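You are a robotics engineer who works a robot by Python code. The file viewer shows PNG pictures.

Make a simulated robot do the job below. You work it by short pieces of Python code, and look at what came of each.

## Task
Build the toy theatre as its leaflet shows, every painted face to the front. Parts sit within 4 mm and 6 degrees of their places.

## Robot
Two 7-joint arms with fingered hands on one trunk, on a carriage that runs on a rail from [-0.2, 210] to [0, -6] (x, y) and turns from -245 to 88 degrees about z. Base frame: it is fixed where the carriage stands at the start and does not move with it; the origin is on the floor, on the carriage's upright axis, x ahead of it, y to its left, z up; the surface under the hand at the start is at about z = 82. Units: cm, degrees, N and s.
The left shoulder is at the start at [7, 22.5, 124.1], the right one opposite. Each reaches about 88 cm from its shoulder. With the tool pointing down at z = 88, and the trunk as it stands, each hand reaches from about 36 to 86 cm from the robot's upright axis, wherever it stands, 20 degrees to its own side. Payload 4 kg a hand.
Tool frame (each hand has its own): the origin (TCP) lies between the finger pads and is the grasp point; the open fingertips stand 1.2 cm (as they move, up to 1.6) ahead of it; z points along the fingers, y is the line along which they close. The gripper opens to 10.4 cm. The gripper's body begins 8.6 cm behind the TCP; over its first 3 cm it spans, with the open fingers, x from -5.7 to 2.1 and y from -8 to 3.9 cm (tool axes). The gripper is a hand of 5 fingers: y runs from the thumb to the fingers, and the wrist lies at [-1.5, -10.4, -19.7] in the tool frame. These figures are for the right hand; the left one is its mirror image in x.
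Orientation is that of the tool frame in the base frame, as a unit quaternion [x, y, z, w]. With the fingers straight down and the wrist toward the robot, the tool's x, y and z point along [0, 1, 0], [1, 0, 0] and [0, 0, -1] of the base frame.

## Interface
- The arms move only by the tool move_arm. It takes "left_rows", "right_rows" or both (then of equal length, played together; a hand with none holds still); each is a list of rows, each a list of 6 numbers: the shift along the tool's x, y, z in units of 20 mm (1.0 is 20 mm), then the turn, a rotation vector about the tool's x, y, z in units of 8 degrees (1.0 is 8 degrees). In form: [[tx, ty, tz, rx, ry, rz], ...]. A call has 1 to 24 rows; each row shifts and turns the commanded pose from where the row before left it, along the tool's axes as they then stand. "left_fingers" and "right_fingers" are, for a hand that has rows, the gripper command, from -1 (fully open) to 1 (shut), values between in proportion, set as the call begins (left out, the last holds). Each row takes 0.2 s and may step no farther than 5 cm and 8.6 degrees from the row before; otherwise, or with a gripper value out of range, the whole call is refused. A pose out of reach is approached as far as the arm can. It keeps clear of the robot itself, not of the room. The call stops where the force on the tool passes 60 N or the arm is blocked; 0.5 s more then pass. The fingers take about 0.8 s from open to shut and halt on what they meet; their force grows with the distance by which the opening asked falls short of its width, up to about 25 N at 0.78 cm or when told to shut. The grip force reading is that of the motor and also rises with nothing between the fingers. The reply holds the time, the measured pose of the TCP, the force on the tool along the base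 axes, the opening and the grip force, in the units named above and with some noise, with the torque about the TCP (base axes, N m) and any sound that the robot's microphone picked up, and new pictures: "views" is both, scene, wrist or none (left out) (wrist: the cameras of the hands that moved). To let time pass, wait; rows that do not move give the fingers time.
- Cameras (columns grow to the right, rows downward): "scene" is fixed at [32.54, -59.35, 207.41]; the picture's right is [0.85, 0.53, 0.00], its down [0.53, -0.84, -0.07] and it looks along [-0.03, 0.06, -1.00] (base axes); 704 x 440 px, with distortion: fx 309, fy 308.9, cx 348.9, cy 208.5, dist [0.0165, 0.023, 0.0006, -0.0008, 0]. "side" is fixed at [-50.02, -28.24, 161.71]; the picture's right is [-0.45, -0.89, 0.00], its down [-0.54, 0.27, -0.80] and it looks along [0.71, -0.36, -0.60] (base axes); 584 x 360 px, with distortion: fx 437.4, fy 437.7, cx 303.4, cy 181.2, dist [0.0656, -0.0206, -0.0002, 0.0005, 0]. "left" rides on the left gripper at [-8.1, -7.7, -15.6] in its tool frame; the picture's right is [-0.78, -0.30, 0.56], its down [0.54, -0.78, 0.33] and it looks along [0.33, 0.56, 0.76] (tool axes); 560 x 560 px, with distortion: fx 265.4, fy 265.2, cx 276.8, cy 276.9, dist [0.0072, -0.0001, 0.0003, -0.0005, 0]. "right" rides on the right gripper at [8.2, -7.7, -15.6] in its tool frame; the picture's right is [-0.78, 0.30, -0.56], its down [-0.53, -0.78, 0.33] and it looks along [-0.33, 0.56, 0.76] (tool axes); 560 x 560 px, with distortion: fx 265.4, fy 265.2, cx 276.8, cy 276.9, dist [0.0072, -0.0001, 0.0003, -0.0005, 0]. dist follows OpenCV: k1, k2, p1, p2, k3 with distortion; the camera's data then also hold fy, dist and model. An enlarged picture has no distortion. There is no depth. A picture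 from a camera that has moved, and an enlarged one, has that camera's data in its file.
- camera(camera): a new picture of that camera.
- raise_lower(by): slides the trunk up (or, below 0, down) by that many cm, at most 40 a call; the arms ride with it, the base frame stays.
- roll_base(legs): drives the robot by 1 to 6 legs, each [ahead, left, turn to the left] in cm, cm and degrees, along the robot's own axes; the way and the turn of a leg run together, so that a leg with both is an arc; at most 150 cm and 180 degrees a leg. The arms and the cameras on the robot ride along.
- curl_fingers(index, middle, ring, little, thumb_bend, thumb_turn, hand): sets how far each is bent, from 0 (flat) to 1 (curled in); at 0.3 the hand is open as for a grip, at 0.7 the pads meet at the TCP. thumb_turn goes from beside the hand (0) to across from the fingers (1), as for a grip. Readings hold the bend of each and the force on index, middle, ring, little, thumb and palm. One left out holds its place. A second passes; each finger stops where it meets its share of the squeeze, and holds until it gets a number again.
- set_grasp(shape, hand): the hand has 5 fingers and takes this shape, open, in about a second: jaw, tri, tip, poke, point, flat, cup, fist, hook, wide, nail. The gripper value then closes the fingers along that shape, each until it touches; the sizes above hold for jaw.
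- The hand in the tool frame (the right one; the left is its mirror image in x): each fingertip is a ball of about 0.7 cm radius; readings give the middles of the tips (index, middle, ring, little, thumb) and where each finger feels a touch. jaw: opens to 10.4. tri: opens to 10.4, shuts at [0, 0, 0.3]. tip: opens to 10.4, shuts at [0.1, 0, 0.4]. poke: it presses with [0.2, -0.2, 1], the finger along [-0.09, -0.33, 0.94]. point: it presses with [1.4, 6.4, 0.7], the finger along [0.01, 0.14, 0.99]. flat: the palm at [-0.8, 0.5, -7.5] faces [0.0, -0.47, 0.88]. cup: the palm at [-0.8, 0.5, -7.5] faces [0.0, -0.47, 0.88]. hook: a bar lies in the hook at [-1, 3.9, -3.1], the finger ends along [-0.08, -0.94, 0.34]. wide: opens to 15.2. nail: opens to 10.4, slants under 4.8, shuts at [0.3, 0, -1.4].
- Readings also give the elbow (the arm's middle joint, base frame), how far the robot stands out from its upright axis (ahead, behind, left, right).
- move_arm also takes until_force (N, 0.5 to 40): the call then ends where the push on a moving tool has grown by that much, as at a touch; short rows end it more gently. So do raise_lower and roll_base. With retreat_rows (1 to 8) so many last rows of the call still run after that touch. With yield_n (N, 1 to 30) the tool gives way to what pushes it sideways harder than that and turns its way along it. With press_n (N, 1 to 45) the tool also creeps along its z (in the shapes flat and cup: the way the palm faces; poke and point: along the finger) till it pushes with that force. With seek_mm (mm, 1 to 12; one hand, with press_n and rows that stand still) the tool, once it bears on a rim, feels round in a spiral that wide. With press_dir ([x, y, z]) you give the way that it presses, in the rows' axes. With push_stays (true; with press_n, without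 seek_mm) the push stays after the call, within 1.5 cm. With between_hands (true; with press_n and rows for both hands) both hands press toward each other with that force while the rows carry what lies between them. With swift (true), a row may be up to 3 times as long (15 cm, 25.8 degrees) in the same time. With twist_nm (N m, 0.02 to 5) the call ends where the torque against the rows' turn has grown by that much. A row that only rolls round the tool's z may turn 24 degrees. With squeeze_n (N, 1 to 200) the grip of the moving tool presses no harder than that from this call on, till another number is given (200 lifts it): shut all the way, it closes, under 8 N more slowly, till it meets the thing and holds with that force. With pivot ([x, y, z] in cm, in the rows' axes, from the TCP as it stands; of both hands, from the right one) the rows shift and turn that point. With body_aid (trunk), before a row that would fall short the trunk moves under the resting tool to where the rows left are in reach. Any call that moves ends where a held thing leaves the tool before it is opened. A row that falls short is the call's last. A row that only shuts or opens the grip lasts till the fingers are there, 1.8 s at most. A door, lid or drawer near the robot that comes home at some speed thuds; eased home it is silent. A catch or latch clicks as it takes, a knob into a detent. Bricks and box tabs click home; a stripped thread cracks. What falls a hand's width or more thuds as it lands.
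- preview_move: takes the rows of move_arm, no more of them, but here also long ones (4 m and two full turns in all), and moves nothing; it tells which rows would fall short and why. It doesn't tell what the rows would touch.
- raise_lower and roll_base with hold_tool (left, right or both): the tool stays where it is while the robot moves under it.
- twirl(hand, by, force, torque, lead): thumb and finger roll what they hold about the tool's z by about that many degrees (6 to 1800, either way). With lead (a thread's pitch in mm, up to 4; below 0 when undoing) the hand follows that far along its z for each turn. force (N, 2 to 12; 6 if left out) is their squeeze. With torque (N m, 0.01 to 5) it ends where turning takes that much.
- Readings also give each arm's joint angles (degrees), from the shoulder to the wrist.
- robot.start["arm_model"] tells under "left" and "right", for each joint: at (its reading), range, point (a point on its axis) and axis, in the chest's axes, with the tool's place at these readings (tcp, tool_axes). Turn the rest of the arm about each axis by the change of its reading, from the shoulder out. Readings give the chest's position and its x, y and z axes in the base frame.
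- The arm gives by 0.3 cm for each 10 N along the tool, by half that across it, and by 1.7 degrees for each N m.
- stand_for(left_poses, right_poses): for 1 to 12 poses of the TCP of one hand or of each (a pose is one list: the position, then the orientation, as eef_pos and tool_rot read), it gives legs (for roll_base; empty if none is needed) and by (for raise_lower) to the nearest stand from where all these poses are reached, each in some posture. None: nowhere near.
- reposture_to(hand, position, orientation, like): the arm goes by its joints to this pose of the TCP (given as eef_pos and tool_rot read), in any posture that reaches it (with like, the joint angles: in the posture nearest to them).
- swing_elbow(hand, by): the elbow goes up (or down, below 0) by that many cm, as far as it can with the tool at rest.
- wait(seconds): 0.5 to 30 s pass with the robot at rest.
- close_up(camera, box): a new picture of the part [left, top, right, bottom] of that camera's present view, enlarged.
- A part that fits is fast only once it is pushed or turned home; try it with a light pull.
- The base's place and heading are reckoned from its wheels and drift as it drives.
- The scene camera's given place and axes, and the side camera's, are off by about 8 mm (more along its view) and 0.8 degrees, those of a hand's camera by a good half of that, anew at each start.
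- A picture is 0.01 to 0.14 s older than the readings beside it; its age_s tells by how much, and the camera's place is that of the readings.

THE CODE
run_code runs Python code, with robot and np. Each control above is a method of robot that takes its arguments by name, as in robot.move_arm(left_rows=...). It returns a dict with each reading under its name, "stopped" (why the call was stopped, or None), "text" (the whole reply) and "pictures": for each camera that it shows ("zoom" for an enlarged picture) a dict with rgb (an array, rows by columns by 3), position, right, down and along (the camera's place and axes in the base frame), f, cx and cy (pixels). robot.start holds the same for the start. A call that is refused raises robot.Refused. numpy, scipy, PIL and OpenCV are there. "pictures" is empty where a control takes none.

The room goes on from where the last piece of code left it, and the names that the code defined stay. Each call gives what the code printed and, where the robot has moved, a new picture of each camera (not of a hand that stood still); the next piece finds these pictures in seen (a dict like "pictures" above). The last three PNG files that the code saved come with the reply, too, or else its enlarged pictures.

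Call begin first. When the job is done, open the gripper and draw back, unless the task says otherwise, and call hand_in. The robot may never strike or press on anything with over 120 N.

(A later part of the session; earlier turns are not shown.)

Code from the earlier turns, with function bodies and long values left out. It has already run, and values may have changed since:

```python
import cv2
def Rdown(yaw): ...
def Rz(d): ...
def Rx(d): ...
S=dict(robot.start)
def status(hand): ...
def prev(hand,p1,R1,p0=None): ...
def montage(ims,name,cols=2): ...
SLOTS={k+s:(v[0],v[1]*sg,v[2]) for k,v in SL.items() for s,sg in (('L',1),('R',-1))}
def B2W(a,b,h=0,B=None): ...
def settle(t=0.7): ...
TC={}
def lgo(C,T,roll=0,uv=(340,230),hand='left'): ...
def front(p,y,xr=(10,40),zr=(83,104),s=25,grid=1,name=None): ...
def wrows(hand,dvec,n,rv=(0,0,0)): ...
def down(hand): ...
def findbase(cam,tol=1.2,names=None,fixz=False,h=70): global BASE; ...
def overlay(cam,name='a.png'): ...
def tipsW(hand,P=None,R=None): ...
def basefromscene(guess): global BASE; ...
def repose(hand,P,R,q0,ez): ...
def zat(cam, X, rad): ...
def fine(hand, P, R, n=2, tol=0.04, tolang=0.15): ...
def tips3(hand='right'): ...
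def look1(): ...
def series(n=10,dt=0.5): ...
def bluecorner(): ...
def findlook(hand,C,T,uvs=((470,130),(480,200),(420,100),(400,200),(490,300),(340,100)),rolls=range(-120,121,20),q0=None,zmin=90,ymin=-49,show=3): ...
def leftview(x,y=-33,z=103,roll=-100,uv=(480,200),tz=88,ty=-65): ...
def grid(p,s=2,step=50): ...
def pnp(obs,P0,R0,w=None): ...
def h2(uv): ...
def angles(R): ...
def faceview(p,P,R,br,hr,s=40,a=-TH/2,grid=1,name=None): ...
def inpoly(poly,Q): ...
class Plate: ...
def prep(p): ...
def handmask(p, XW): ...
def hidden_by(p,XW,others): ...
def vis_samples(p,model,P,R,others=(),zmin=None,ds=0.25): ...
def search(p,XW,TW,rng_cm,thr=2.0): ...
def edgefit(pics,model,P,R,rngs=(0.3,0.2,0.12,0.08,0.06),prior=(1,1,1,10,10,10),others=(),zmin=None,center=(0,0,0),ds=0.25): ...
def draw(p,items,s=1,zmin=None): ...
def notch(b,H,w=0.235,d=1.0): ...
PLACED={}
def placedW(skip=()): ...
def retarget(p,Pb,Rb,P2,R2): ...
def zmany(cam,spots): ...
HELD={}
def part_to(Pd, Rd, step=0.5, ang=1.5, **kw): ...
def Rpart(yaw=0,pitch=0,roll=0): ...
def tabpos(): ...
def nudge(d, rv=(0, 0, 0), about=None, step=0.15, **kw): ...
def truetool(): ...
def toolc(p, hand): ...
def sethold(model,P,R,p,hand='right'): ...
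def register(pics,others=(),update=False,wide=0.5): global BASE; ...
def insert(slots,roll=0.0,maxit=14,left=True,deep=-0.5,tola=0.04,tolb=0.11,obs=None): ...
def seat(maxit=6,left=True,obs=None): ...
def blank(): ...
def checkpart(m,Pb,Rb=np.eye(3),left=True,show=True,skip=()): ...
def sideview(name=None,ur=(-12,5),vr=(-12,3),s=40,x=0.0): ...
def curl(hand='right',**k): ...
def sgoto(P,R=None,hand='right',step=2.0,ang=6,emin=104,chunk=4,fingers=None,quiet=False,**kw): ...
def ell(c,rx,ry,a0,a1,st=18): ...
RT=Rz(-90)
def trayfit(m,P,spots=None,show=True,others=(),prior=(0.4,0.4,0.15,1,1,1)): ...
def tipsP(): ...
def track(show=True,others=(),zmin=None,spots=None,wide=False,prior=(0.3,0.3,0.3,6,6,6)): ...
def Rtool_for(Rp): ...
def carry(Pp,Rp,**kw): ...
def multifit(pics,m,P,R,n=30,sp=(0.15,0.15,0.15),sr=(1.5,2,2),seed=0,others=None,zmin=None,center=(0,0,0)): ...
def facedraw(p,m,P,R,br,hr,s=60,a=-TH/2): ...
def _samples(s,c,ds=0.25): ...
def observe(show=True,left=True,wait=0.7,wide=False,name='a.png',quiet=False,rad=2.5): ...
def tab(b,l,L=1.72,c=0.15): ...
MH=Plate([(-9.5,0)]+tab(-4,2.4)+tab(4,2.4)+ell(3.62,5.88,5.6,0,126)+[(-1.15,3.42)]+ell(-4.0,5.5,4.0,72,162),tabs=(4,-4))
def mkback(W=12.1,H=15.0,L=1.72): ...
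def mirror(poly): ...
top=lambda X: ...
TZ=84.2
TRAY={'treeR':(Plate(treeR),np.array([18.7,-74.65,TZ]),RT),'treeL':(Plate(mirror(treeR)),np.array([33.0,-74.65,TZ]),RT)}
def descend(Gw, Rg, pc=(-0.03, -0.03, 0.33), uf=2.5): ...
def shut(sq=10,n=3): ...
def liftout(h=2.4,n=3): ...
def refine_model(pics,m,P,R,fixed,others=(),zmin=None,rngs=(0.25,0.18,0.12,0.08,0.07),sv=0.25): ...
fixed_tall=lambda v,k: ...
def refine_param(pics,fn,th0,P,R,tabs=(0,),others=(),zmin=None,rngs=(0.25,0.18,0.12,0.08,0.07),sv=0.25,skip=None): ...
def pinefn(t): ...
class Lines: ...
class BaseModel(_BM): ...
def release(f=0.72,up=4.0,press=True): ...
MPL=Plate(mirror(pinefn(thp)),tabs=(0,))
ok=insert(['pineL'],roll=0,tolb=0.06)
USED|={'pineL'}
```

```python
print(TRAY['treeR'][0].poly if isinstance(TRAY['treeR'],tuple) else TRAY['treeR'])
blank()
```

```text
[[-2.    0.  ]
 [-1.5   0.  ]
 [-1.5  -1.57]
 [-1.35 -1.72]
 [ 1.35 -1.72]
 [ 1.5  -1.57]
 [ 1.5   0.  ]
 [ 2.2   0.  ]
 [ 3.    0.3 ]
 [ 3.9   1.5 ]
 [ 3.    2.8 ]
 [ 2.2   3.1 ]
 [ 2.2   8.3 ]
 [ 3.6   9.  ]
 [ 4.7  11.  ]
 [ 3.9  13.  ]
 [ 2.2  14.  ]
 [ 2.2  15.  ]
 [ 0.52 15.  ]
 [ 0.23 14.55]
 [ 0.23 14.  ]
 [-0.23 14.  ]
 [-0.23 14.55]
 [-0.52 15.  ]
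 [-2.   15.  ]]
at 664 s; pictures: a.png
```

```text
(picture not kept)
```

```python
print(np.round(MH.poly,2).tolist())
print(S['right_joints'] if 'right_joints' in S else [k for k in S.keys()])
o=findlook('left',[30,-42,98],[26,-66.7,87],q0=[43,6,-69,76,64,-34,89],show=5)
for Rg in [Rdown(-90)@Rx(-30),Rdown(-90)@Rx(-45),Rdown(-70)@Rx(-40)]:
    Pc=np.array([29,-47,103]); Pt=Pc-Rg@TC['right'][0]; print(Pt, prev('right',Pt,Rg)[:120])
blank()
```

```text
[[-9.5, 0.0], [-5.2, 0.0], [-5.2, -1.57], [-5.05, -1.72], [-2.95, -1.72], [-2.8, -1.57], [-2.8, 0.0], [2.8, 0.0], [2.8, -1.57], [2.95, -1.72], [5.05, -1.72], [5.2, -1.57], [5.2, 0.0], [9.5, 0.0], [9.21, 1.73], [8.38, 3.29], [7.08, 4.53], [5.44, 5.33], [3.62, 5.6], [1.8, 5.33], [0.16, 4.53], [-1.15, 3.42], [-2.3, 3.8], [-4.0, 4.0], [-5.7, 3.8], [-7.23, 3.24], [-8.45, 2.35], [-9.23, 1.24]]
['stopped', 'text', 'clock', 'left_eef_pos', 'left_tool_rot', 'left_contact_force', 'left_moment', 'left_finger_gap', 'left_finger_force', 'left_shape', 'left_bend', 'left_finger forces', 'left_fingertips', 'left_joint angles', 'left_elbow', 'right_eef_pos', 'right_tool_rot', 'right_contact_force', 'right_moment', 'right_finger_gap', 'right_finger_force', 'right_shape', 'right_bend', 'right_finger forces', 'right_fingertips', 'right_joint angles', 'right_elbow', 'trunk travel left (down, up)', 'robot x, y, heading', 'stands out', 'chest position', 'chest axes', 'pictures', 'arm_model', "right joints allow a turn about the tool's z of", 'right hand out of reach, approached as far as the arm can', 'taken', 'left_mean force', 'right_mean force', 'left hand out of reach, approached as far as the arm can', "left joints allow a turn about the tool's z of", 'right_touch', 'stopped in row 17 (right hand)', 'stopped in row 18 (right hand)', 'stopped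 in row 3 (right hand)']
margin 13 (470, 130) -80 [ 21.81 -47.2   81.49] [-0.77 -0.5  -0.4 ] [ 43. -10. -83.  74.  54. -46.  94.] [32.  0. 97.]
margin 12 (470, 130) -100 [ 17.81 -47.87  84.46] [-0.78 -0.6  -0.18] [ 38. -11. -80.  77.  57. -49. 107.] [30.  0. 95.]
margin 10 (480, 200) -100 [ 19.76 -49.21  83.52] [-0.65 -0.72 -0.26] [ 34. -13. -78.  78.  40. -52. 122.] [28. -0. 94.]
[ 20.81 -61.47  93.33] every row is in reach
right fingertips at the last pose, as now bent (base frame): [[21.7, -62.9, 94.0], [19.9, -63.0, 9
[ 20.81 -63.48  97.41] every row is in reach
right fingertips at the last pose, as now bent (base frame): [[21.7, -64.8, 98.4], [19.9, -64.9, 9
[ 26.75 -64.77  95.99] every row is in reach
right fingertips at the last pose, as now bent (base frame): [[28.0, -65.8, 96.8], [26.4, -66.5, 9
at 664 s; pictures: scene, side, a.png
```

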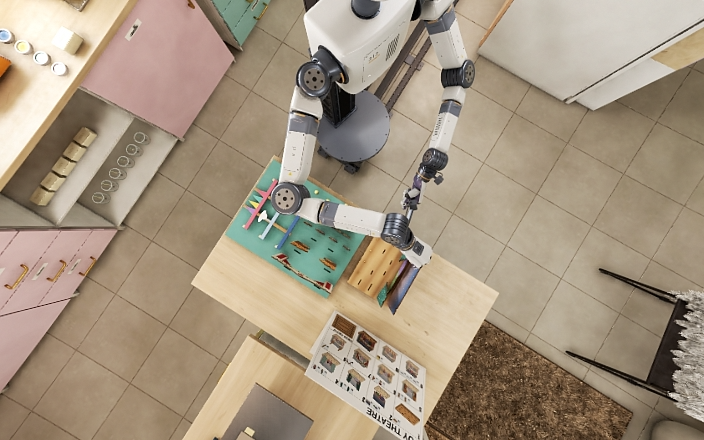

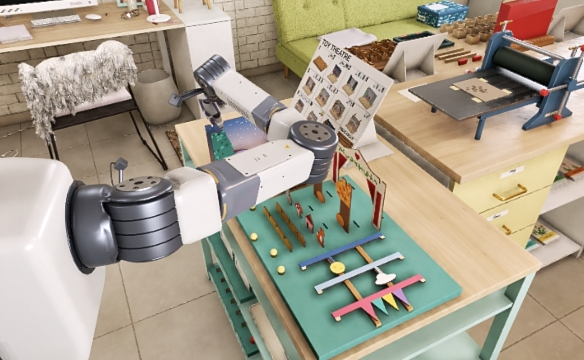

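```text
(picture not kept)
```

```python
sgoto([50,-57,106],Rdown(-10)@Rx(-4))
sgoto([38,-60,104],Rdown(-60)@Rx(-10))
sgoto([24,-59,97],Rdown(-90)@Rx(-25))
settle(0.8)
FX={'fox':16.5,'house':22.55,'mush':28.5,'rab':34.6}
FP1={k:zat('right',[x,-66.6,87.2],4.5) for k,x in FX.items()}
FL1={k:zat('left',[x,-66.6,87.2],4.5) for k,x in FX.items()}
montage([faceview(FP1[k],np.array([FX[k],-66.7,TZ]),RT,(-3.5,3.5),(-0.5,7),s=60) for k in FX]+[faceview(FL1[k],np.array([FX[k],-66.7,TZ]),RT,(-3.5,3.5),(-0.5,7),s=60) for k in FX],'a.png',cols=4)
```

```text
right p=[ 50.11 -56.99 106.06] F=[-0.9  0.1  0. ] M=[-0.01 -0.01 -0.02] gap=1.51 ff=0.2 q=[ 74.  65. -62.  98.  68. -67.  26.] elbow [7.56, -62.58, 117.5] err 0.13 0.5
right p=[ 37.87 -59.96 104.13] F=[ 1.   0.6 -0.2] M=[-0.01  0.   -0.01] gap=1.51 ff=0.1 q=[ 66.  76. -62. 124.  41. -96.  86.] elbow [1.41, -63.47, 117.81] err 0.19 0.3
right p=[ 24.15 -58.95  96.94] F=[0.  0.  0.1] M=[0. 0. 0.] gap=1.51 ff=0.1 q=[ 117.   69. -146.  139.   37. -115.  145.] elbow [4.47, -63.06, 125.76] err 0.17 0.3
at 673 s; pictures: scene, right, side, a.png
```

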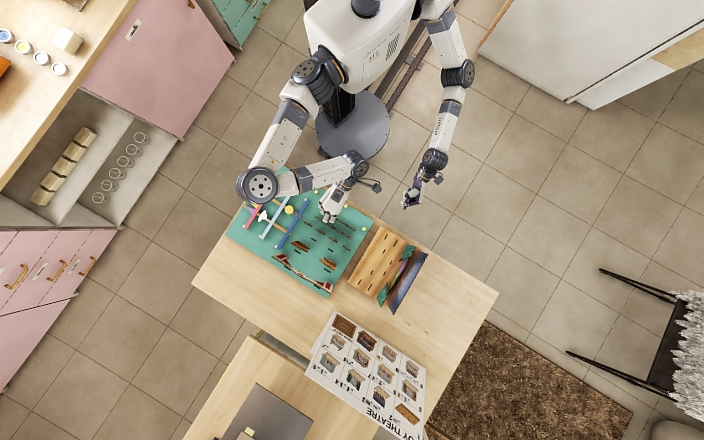

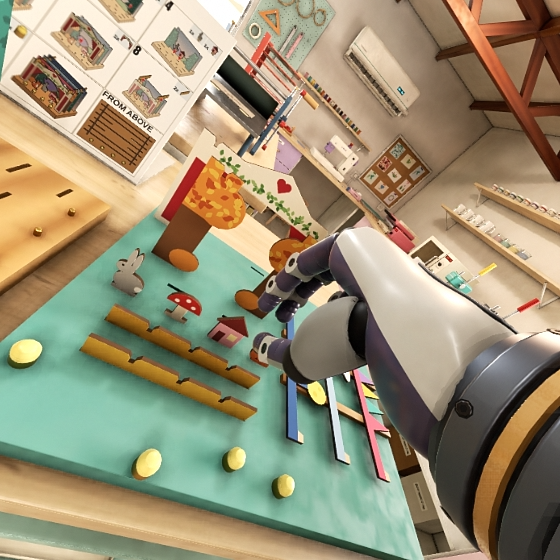

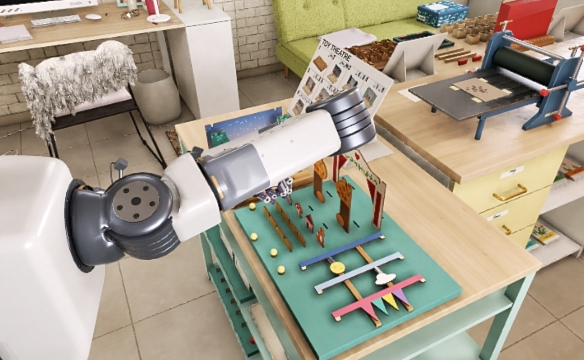

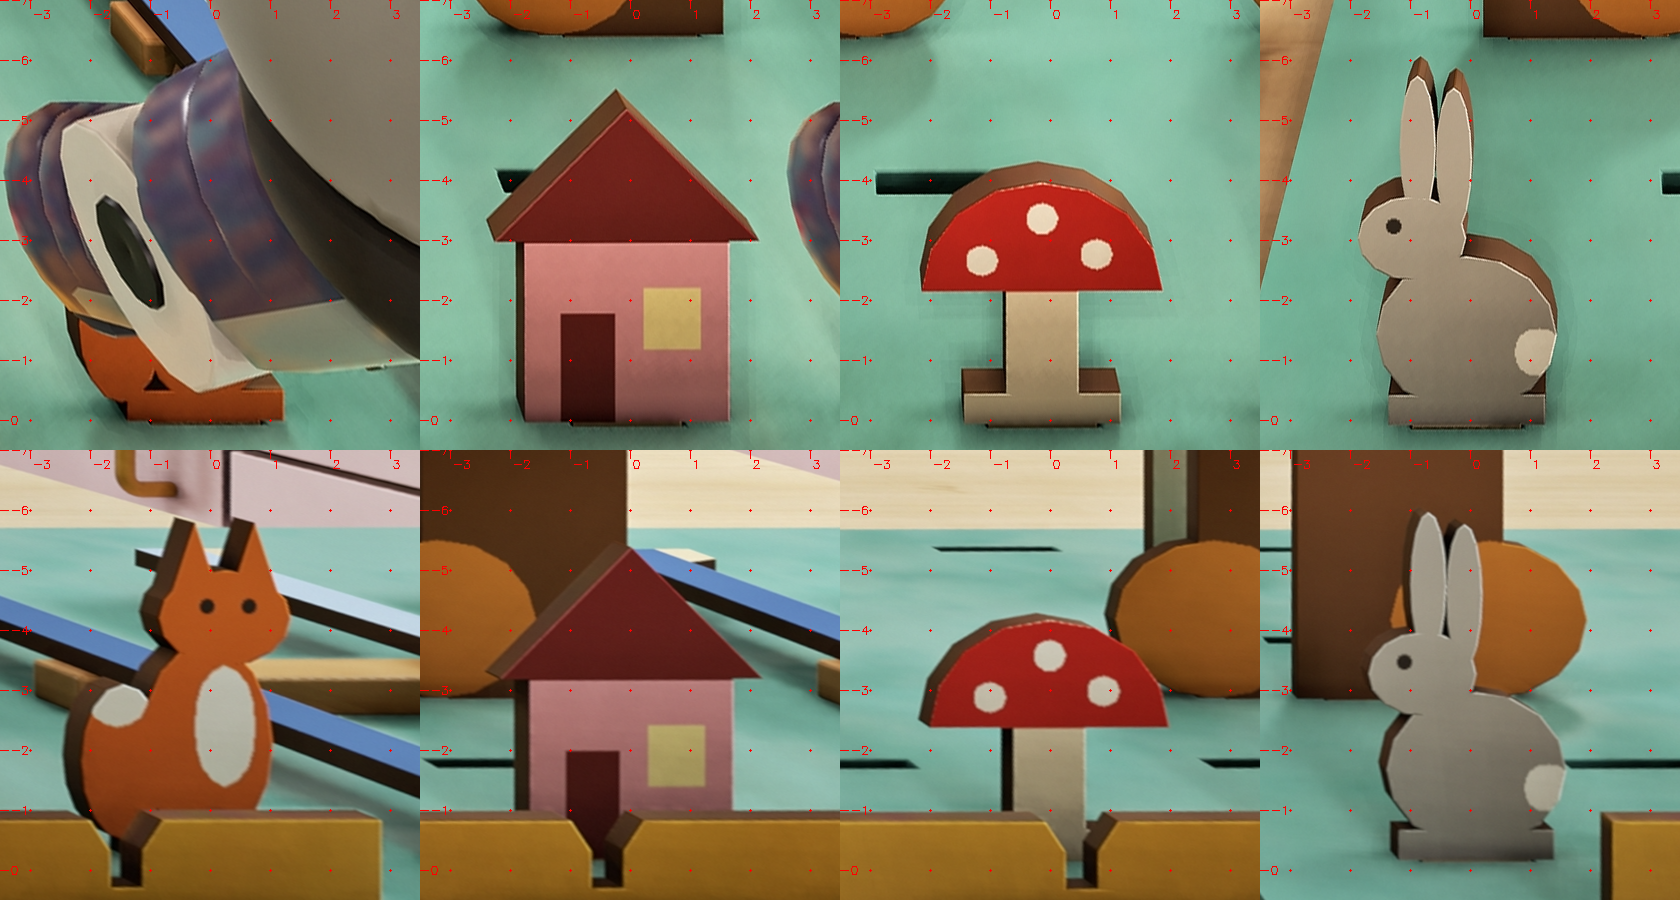

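```python
pr_=zat('right',[34.6,-66.6,87.2],3.4); pf_=zat('left',[16.1,-66.6,87.4],3.4)
montage([faceview(pr_,np.array([34.66,-66.7,TZ-0.05]),RT,(-2.5,2.5),(-0.5,6.5),s=130,grid=0.5),faceview(pf_,np.array([16.5,-66.7,TZ+0.15]),RT,(-2,3),(-0.5,6.5),s=130,grid=0.5)],'a.png',cols=2)
```

```text
at 673 s; pictures: a.png
```

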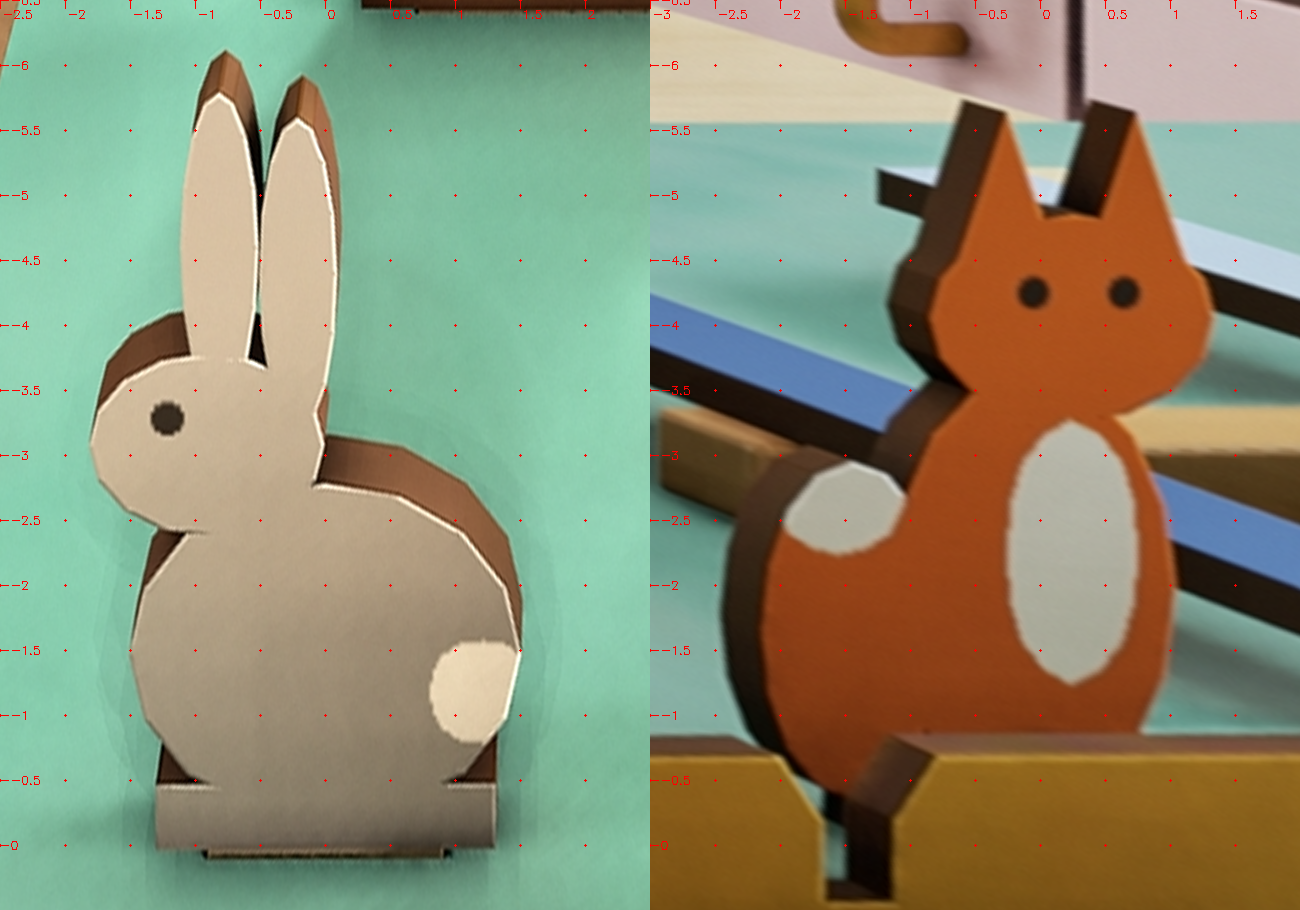

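```python
def el16(cb,ch,rb,rh,n=16): return [(cb+rb*np.cos(t),ch+rh*np.sin(t)) for t in np.arange(n)*2*np.pi/n]
def union(polys,s=400,eps=0.012):
    M=np.zeros((int(26*s/2),int(12*s)),np.uint8)
    for p in polys: cv2.fillPoly(M,[np.round((np.array(p)+[6,2.5])*s).astype(np.int32)],255)
    c=max(cv2.findContours(M,cv2.RETR_EXTERNAL,cv2.CHAIN_APPROX_NONE)[0],key=len)
    return cv2.approxPolyDP(c,eps*s,True)[:,0,:]/s-[6,2.5]
class Fig(Plate):
    def __init__(s,poly,tabs=(0,),extra=(),k=0.5,skip=None,t=None):
        Plate.__init__(s,poly,tabs,skip,t); s.extra=extra; s.k=k
    def samples(s,c,ds=0.25):
        X,T=Plate.samples(s,c,ds*s.k)
        if c[0]<-s.t/2 and abs(c[0])/np.linalg.norm(c)>0.12:
            A=[];B=[]
            for pl in s.extra:
                pl=np.array(pl,float)
                for p,q in zip(pl[:-1],pl[1:]):
                    L=np.linalg.norm(q-p); k=max(1,int(round(L/(ds*s.k))))
                    for u in (np.arange(k)+0.5)/k: A.append(np.r_[-s.t/2,p+u*(q-p)]); B.append(np.r_[0,(q-p)/L])
            if A: X=np.r_[X,np.array(A)]; T=np.r_[T,np.array(B)]
        return X,T
foot=[(-1.3,0)]+tab(0,1.8)+[(1.3,0),(1.3,0.5),(-1.3,0.5)]
cl=lambda p:list(p)+[p[0]]
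MRAB=Fig(union([foot,el16(0,1.5,1.5,1.3),el16(0.9,3.1,0.9,0.7),el16(0.82,4.6,0.3,1.2),el16(0.22,4.4,0.3,1.2)]),extra=[cl(el16(1.21,3.29,0.125,0.125,8))])
MHOU=Fig([(-1.7,0)]+tab(0,1.8)+[(1.7,0),(1.7,3),(2.2,3),(0,5.2),(-2.2,3),(-1.7,3)],extra=[[(1.1,0),(1.1,1.8),(0.2,1.8),(0.2,0)],cl([(-0.27,1.2),(-1.22,1.2),(-1.22,2.22),(-0.27,2.22)]),[(-1.7,3),(1.7,3)]])
MMUS=Fig([(-1.3,0)]+tab(0,1.8)+[(1.3,0),(1.3,0.5),(0.6,0.5),(0.6,2.2)]+[(2*np.cos(t),2.2+1.8*np.sin(t)) for t in np.linspace(0,np.pi,9)]+[(-0.6,2.2),(-0.6,0.5),(-1.3,0.5)],extra=[cl(el16(0,3.4,.26,.26,10)),cl(el16(1.0,2.7,.26,.26,10)),cl(el16(-0.9,2.8,.26,.26,10)),[(-0.6,2.2),(0.6,2.2)]])
MFOX=Fig(union([foot,el16(0.05,1.95,1.1,1.6),el16(-0.25,4.05,1.1,0.8),el16(1.45,1.65,0.7,1.3),[(0.65,4.4),(0.27,5.62),(-0.1,4.5)],[(-0.36,4.5),(-0.73,5.62),(-1.15,4.35)]]),extra=[cl(el16(-0.25,2.25,0.5,1.0))])
print(MRAB.com,MHOU.com,MMUS.com,MFOX.com)
for k,m in (('rab',MRAB),('house',MHOU),('mush',MMUS)):
    P,R,info=edgefit([FP1[k]],m,np.array([FX[k]+0.07,-66.7,TZ]),RT,rngs=(0.2,0.15,0.1,0.07),prior=(0.4,0.4,0.1,1,1,1),zmin=TZ+0.05); print(k,P,info['inl'],info['ntot'],info['rms']); TRAY[k]=(m,P,R)
Rg=Rdown(-90)@Rx(-8)
sgoto([34.8,-66.0,96],Rg,fingers=0.76); settle(0.6)
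P,R=trayfit(MRAB,TRAY['rab'][1])
```

```text
[0.2  1.55] [0.  1.7] [0.  1.4] [0.21 1.65]
rab [ 34.66 -66.59  84.25] 217 220 0.008
house [ 22.63 -66.67  84.22] 251 276 0.012
mush [ 28.65 -66.6   84.26] 242 242 0.012
right p=[ 34.54 -66.11  95.92] F=[0.3 0.  0.7] M=[0.05 0.   0.03] gap=1.12 ff=0.1 q=[ 105.   72. -120.  111.   48.  -94.  118.] elbow [4.35, -63.53, 123.4] err 0.29 0.3
in tray [ 34.53 -66.63  84.35] ypr [ 0.13 -0.05  0.15] inl 215/218
at 675 s; pictures: scene, right, side, a.png
```

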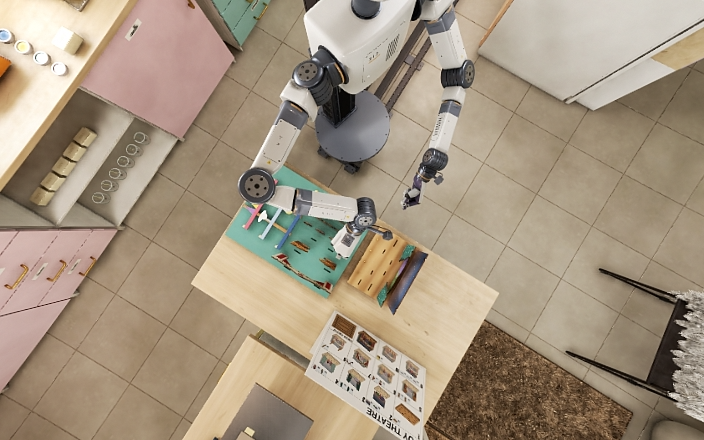

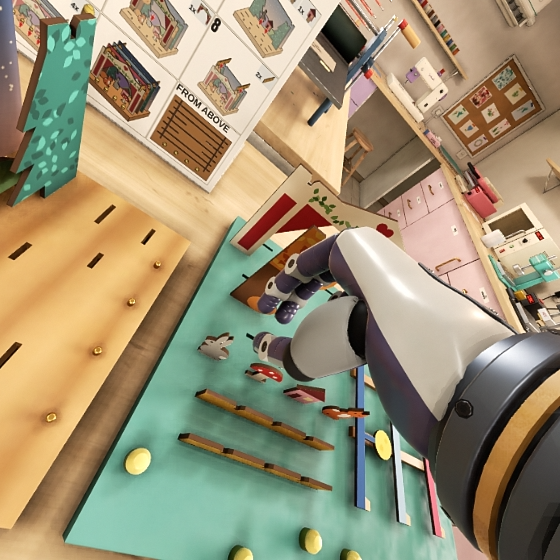

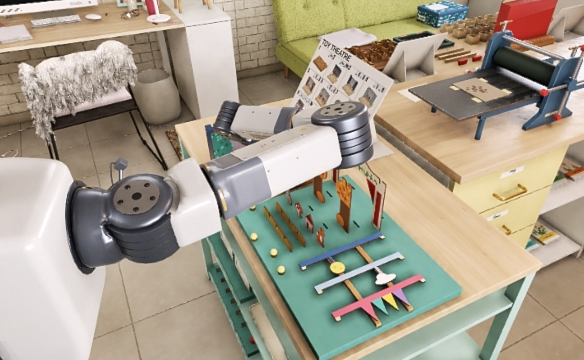

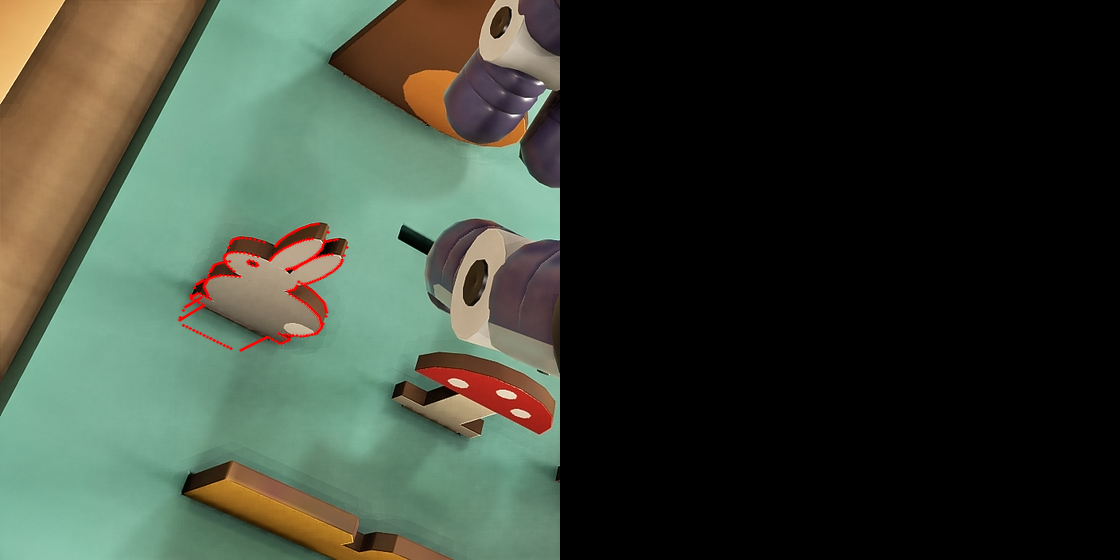

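```python
def approach(m,P,g,Rg,above,pc=(-0.03,-0.03,0.33)):
    P,R=HELD['P'],HELD['Rw']
    descend(P+R@g+[0,0,above],Rg,pc)
    P,R=trayfit(m,P,show=False); print(np.round(tipsP()[[0,1,4]],2).tolist())
    r=descend(P+R@g,Rg,pc)
    P,R=trayfit(m,P); print(np.round(tipsP()[[0,1,4]],2).tolist(),status('right'))
    return P,R
P,R=approach(MRAB,P,[0,0.0,2.25],Rg,4.6)
```

```text
in tray [ 34.61 -66.76  84.44] ypr [ 0.07 -0.15  0.1 ] inl 202/205
[[1.34, 1.01, 7.03], [1.46, -0.85, 7.09], [-1.36, 0.01, 6.8]]
in tray [ 34.67 -66.69  84.37] ypr [ 0.33 -0.29 -0.01] inl 176/177
[[1.34, 0.99, 2.23], [1.46, -0.87, 2.29], [-1.36, 0.0, 2.01]] right p=[ 34.67 -66.67  86.83] F=[-0.5 -0.3 -0.1] M=[-0.01  0.    0.  ] gap=1.12 ff=0.1 q=[  93.   68. -122.  105.   43.  -85.  126.]
at 682 s; pictures: scene, right, side, a.png
```

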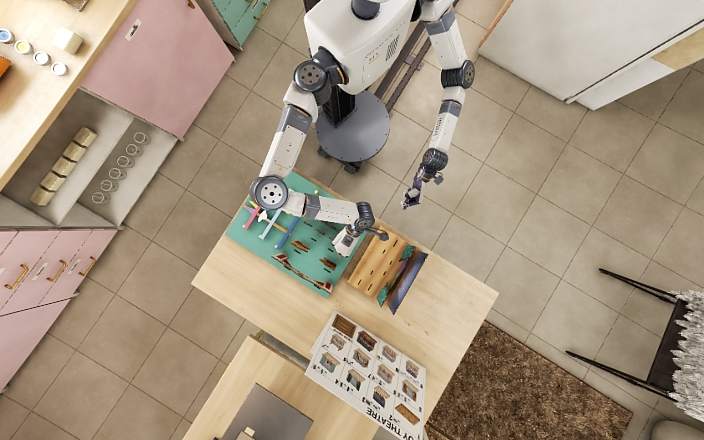

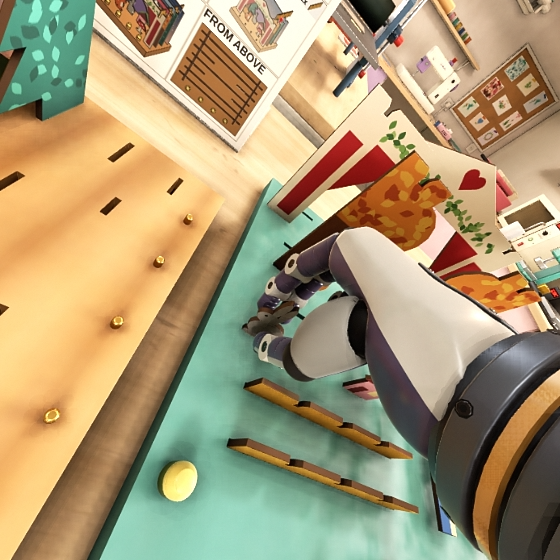

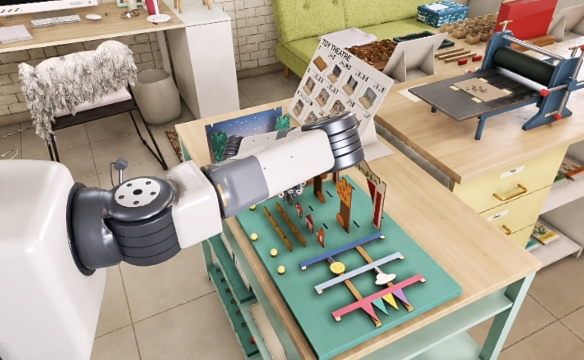

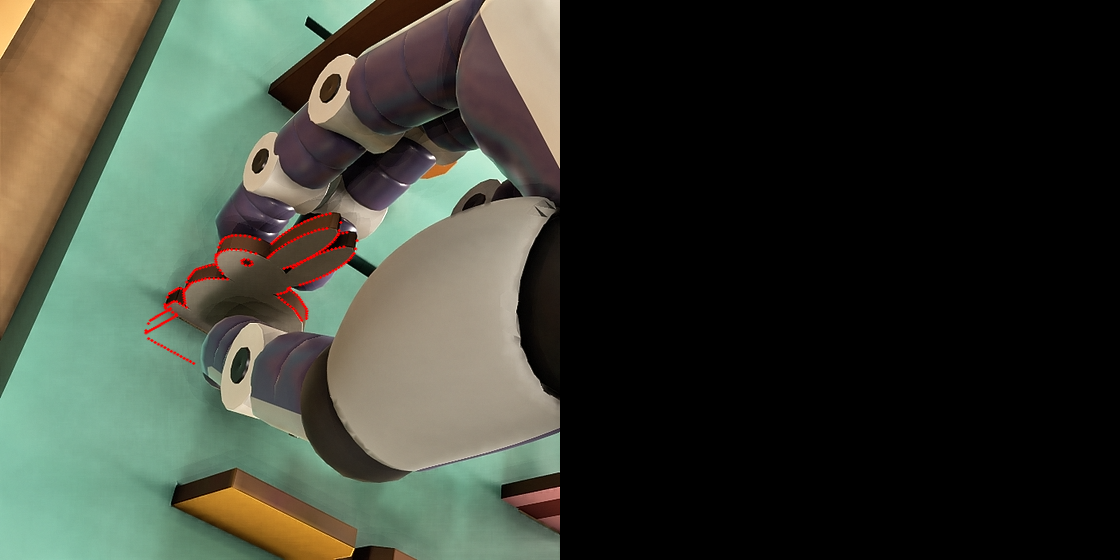

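```python
shut(10)
P,R=track(show=False)
liftout(2.7)
P,R=track()
print(tipsP()[[0,1,4]])
```

```text
idx [0.98 0.74 0.35] mid [-0.95  0.67  0.51] th [-0.04 -0.65  0.36] f [ 5.3  4.9 10.6] gap 0.00 right p=[ 34.67 -66.67  86.8 ] F=[ 0.  -0.1  0.4] M=[ 0.02 -0.02 -0.01] gap=0.00 ff=10.6 q=[  93.   68. -122.  105.   43.  -85.  126.]
part [ 34.69 -66.69  84.41] ypr(tray) [ 1.02 -1.53  0.72] inl 156/199
idx [0.87 0.71 0.45] mid [-0.95  0.67  0.51] th [-0.04 -0.65  0.36] f [ 5.8  4.8 10.5] gap 0.00 right p=[ 34.82 -66.71  89.51] F=[ 0.4 -0.1 -0.1] M=[ 0.    0.   -0.03] gap=0.00 ff=9.6 q=[  96.   69. -120.  107.   44.  -88.  123.]
part [ 34.65 -66.74  87.14] ypr(tray) [-0.07 -2.99 -0.24] inl 194/195
[[ 0.83  0.92  2.02]
 [ 0.8  -0.9   1.95]
 [-0.53  0.01  1.99]]
at 689 s; pictures: scene, right, side, a.png
```

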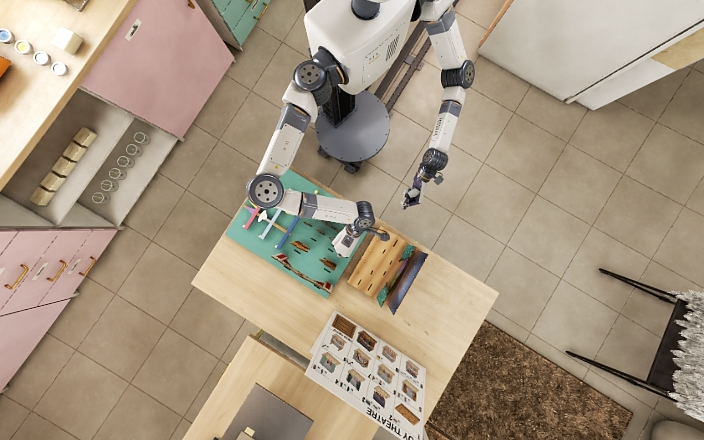

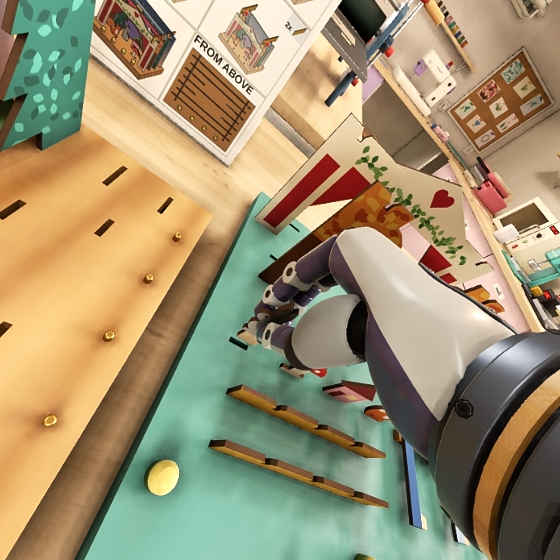

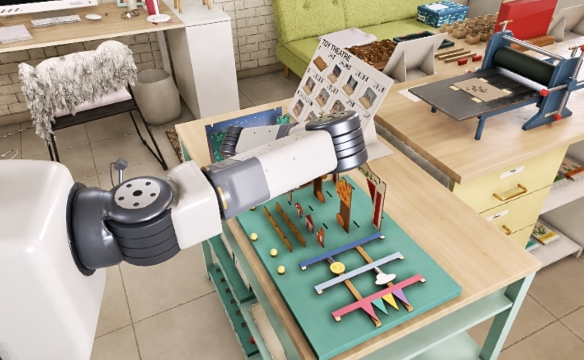

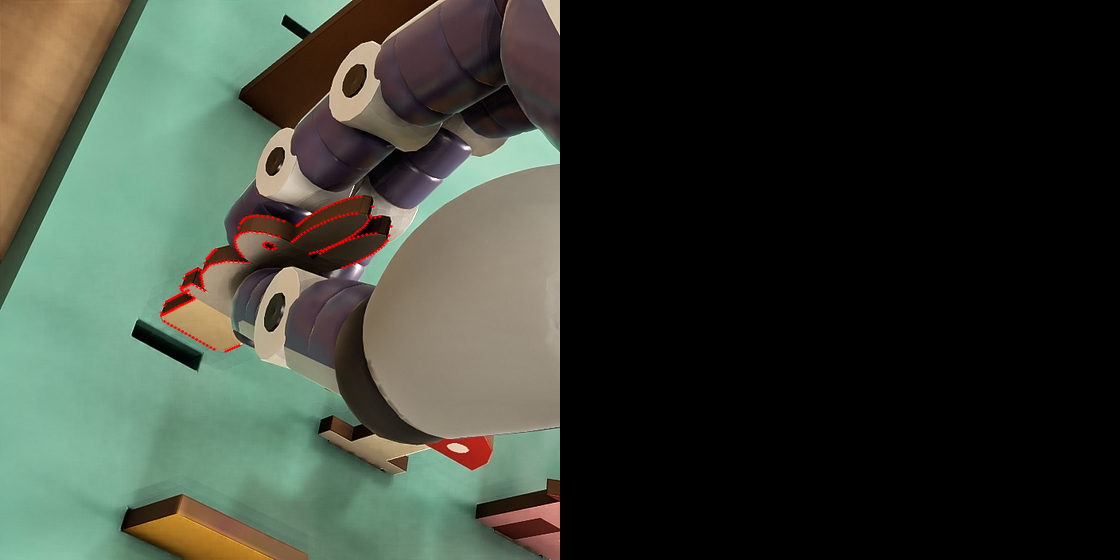

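```python
print(leftview(51.0,-34,99,uv=(410,200),ty=-63))
carry([35,-66,90.5],RT)
carry([42,-64,90.5],Rz(-60))
carry([46,-63,89.5],Rz(-10))
carry(B2W(-1.0,2.61,3.3),Rpart())
P,R=observe()
```

```text
left p=[ 44.6  -45.2   85.08] F=[ 0.2  0.1 -0.1] M=[ 0.01  0.05 -0.01] gap=9.61 ff=0.0 q=[ 46.  -1. -67.  63.  71. -34.  80.] err 0.19 cm 0.4 deg
True
right p=[ 34.9  -66.2   92.92] F=[-1.  -0.1  1. ] M=[-0.01 -0.02  0.02] gap=0.00 ff=10.2 q=[  98.   72. -116.  109.   47.  -90.  118.] elbow [4.3, -63.5, 121.89] err 0.19 0.5
right p=[ 42.24 -63.95  92.93] F=[-0.3 -0.1 -0.2] M=[0.   0.04 0.01] gap=0.00 ff=9.7 q=[  96.   70. -114.  106.   43.  -70.   96.] elbow [5.92, -63.57, 121.93] err 0.19 0.5
right p=[ 46.01 -62.99  91.92] F=[ 0.   0.4 -0.7] M=[ 0.   -0.01  0.01] gap=0.00 ff=10.3 q=[  99.   72. -120.   94.   70.  -29.   31.] elbow [4.14, -63.69, 122.88] err 0.09 0.3
right p=[ 51.65 -62.3   90.31] F=[-0.3  0.4  0.5] M=[-0.03  0.01 -0.03] gap=0.00 ff=10.0 q=[  94.   62. -116.   80.   97.  -25.   -1.] elbow [9.8, -62.38, 121.17] err 0.09 0.3
base [ 52.72 -65.02  84.57   1.14] inl r 249/249 l 457/475 off [-0.19  0.07 -0.2 ]
part [-0.9   2.49  3.16] ypr [ 0.49 -2.02 -0.18] inl 567/610 tabs [array([-0.84,  2.49,  1.44])] TCP in part [-0.01  0.15  2.6 ]
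at 698 s; pictures: scene, right, left, side, a.png
```

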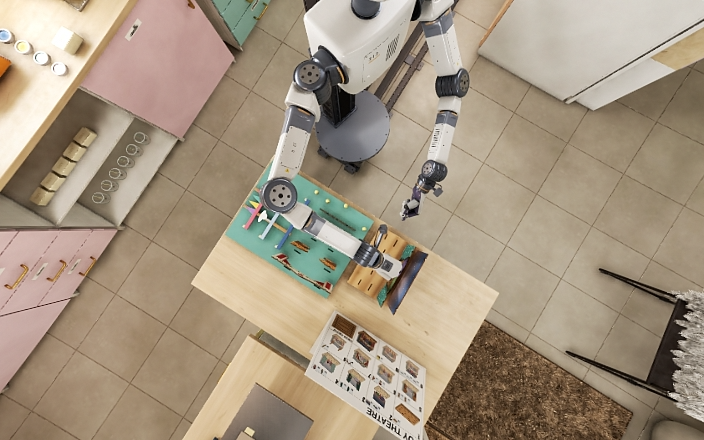

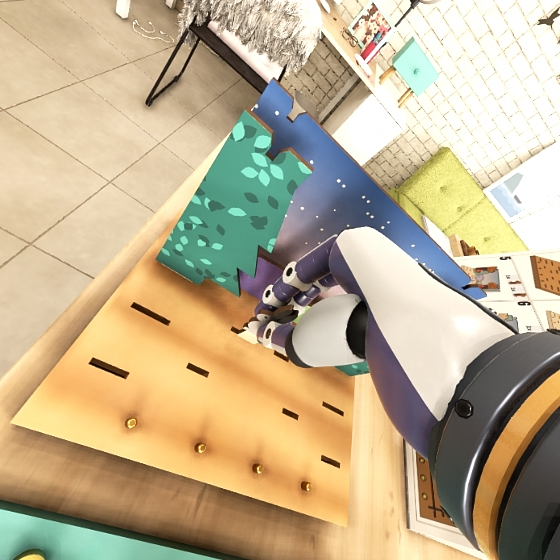

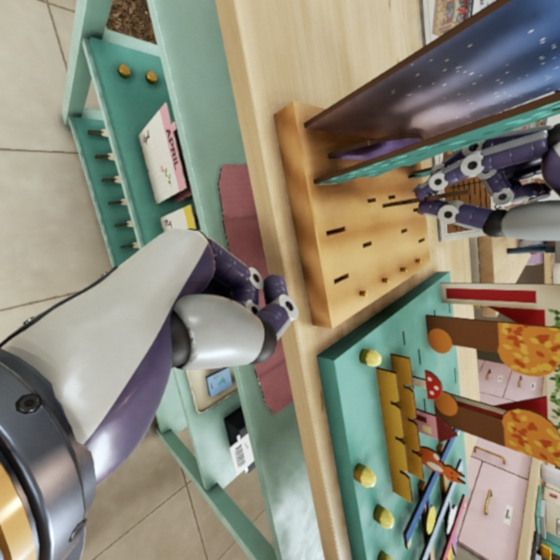

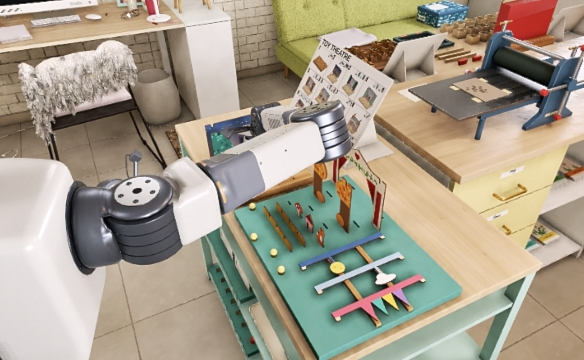

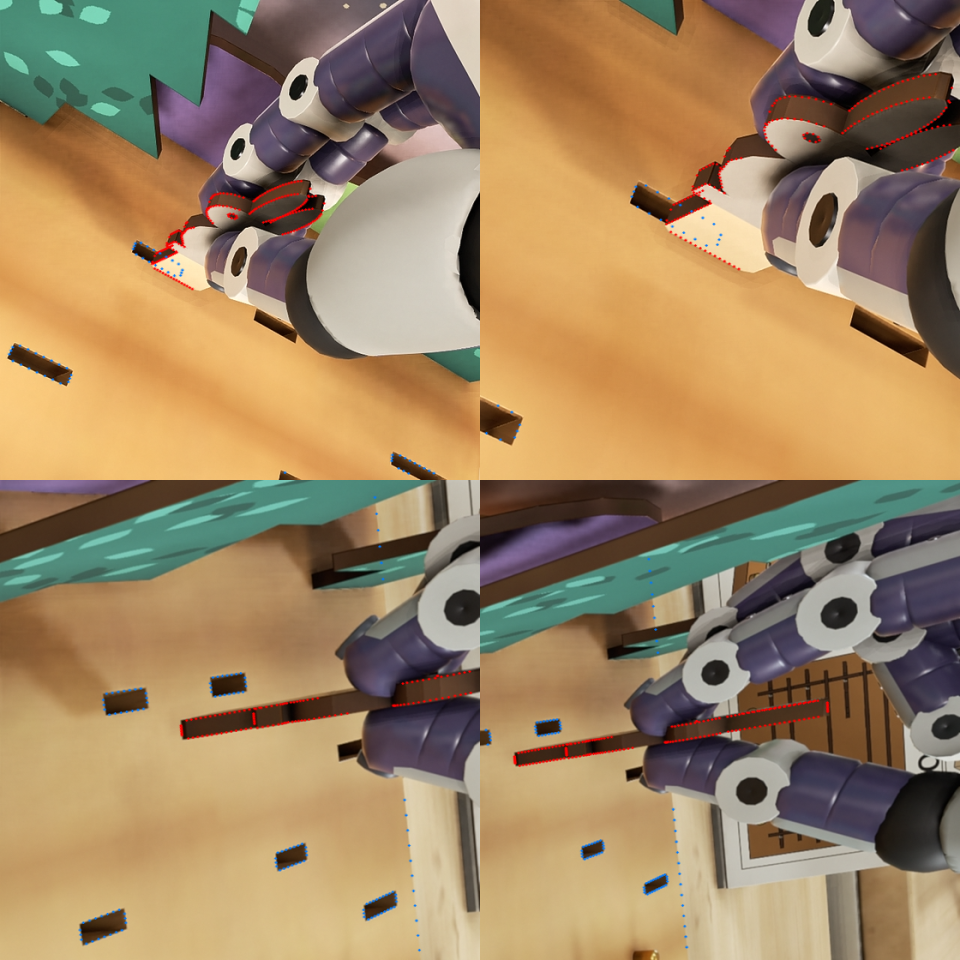

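```python
part_to(B2W(0,2.61,2.3),Rpart(0,-0.5,0),until_force=2.5)
P,R=observe(show=False)
ok=insert(['fig4L'],roll=0,tolb=0.06); print(ok)
if ok: print(seat())
P,R=observe()
```

```text
base [ 52.83 -64.98  84.49   1.15] inl r 257/257 l 475/534 off [-0.3   0.03 -0.12]
part [0.04 2.55 2.31] ypr [-0.32 -0.73  0.22] inl 581/623 tabs [array([0.06, 2.55, 0.59])] TCP in part [-0.01  0.15  2.61]
0 ea [-0.06] eb [0.06] h [0.59] ypr [-0.32 -0.73  0.22] q 0.93 grip [-0.01  0.15  2.61] F [-0.7  0.5 -0.2]
1 ea [-0.] eb [-0.] h [0.16] ypr [ 0.64 -0.27  0.52] q 0.93 grip [-0.04  0.16  2.63] F [ 0.3 -1.  -1.2]
2 ea [-0.01] eb [0.02] h [-0.29] ypr [ 0.84 -0.08  0.39] q 0.90 grip [-0.04  0.16  2.62] F [-0.4  0.2  0.3]
3 ea [0.02] eb [-0.02] h [-0.75] ypr [ 0.2  -0.25  0.22] q 0.89 grip [-0.03  0.16  2.62] F [-0.9 -0.1  0.5]
True
0 h [0.97] ypr [ 0.2  -0.25  0.22] grip [-0.03  0.16  2.62] F [-0.9 -0.1  0.5]
1 h [0.43] ypr [ 1.02 -0.39  0.34] grip [-0.03  0.15  2.61] F [-0.7 -0.5 -0.8]
2 h [-0.01] ypr [ 1.06 -0.32  0.27] grip [-0.04  0.16  2.59] F [ 1.1 -0.6  1.4]
True
base [ 52.83 -65.    84.54   1.24] inl r 195/195 l 358/388 off [-0.3   0.04 -0.18]
part [ 0.    2.64 -0.01] ypr [ 1.08 -0.35  0.21] inl 453/474 tabs [array([ 0.01,  2.64, -1.73])] TCP in part [-0.04  0.16  2.58]
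at 709 s; pictures: scene, right, side, a.png
```

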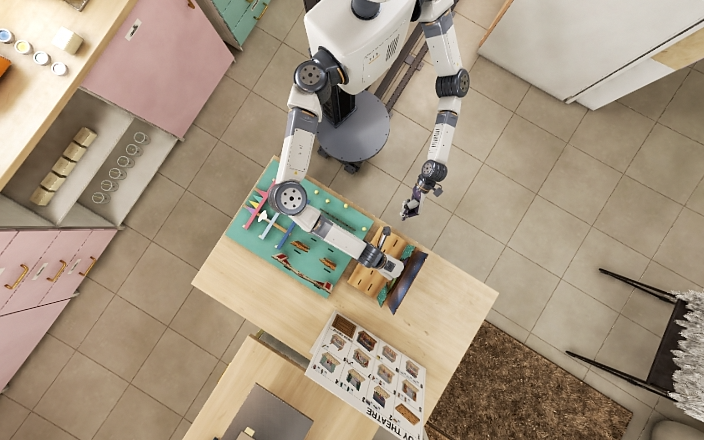

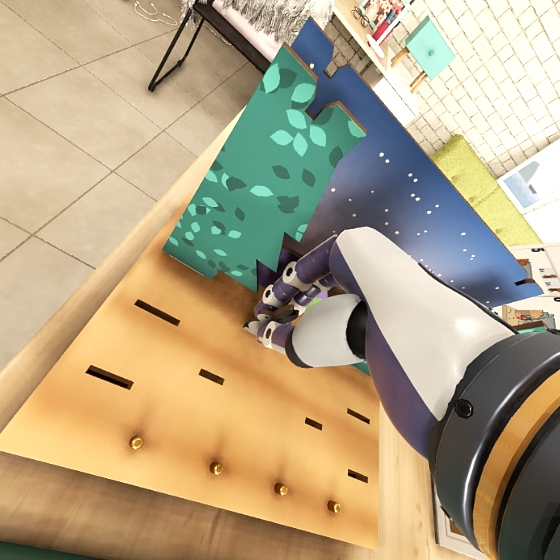

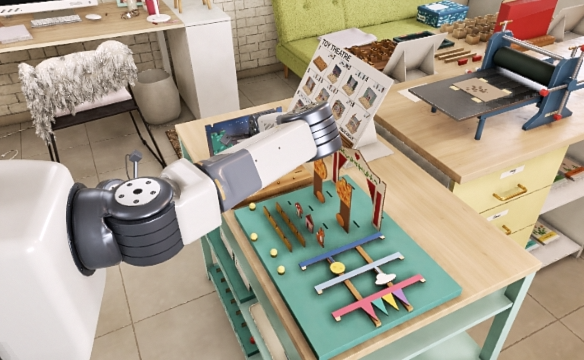

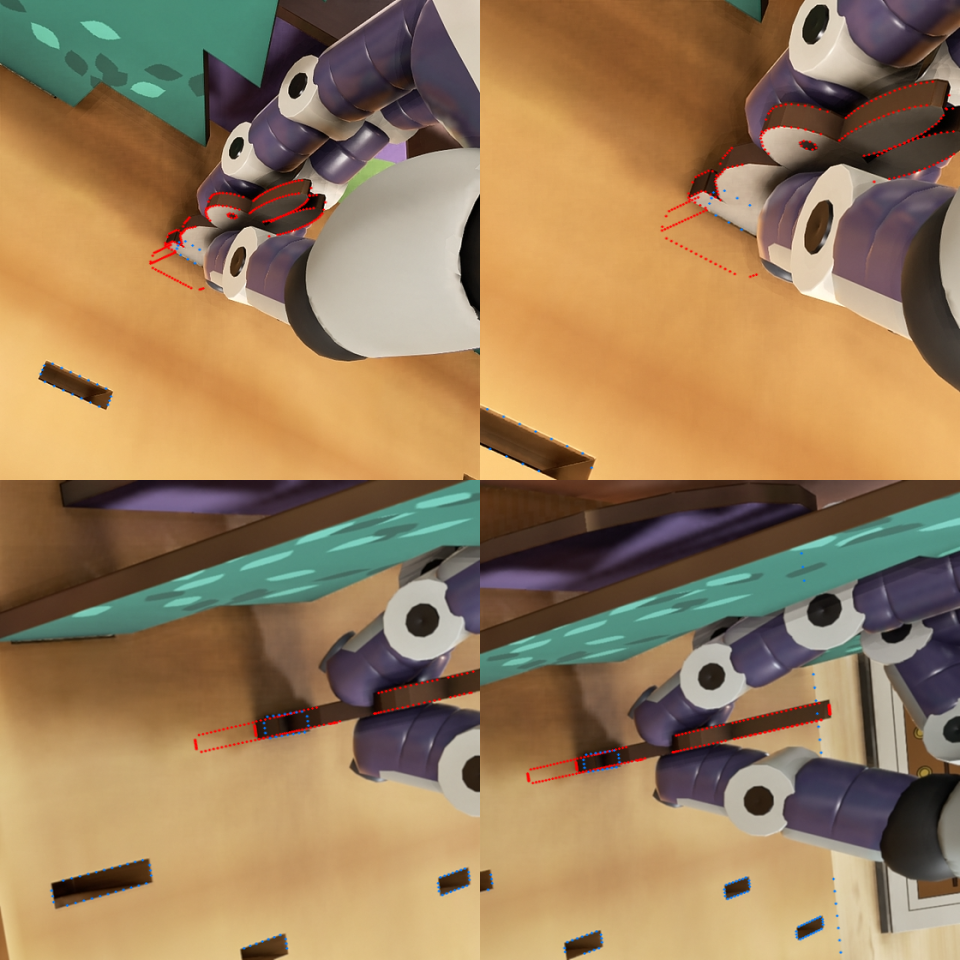

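```python
release(0.78,5.2)
USED|={'fig4L'}
PLACED['rab']=checkpart(MRAB,[0,2.61,0])
```

```text
idx [0.94 1.27 0.42] mid [-0.93  1.27  0.39] th [ 0.   -1.36  0.41] f [0.  0.7 0.1] gap 0.88 right p=[ 52.59 -62.07  87.01] F=[-0.7  0.3  1. ] M=[-0.02 -0.03 -0.01] gap=0.88 ff=0.1 q=[  91.   58. -119.   75.  100.  -23.   -2.]
right p=[ 52.46 -62.03  92.18] F=[ 0.3 -0.8 -0.5] M=[ 0.02 -0.01  0.04] gap=0.86 ff=0.1 q=[  97.   61. -117.   79.   98.  -30.    0.]
base [ 52.6  -64.98  84.41   1.16] part [-0.02  2.64 -0.  ] ypr [-0.03  0.16  0.48] inl 794/847
at 715 s; pictures: scene, right, side, a.png
```

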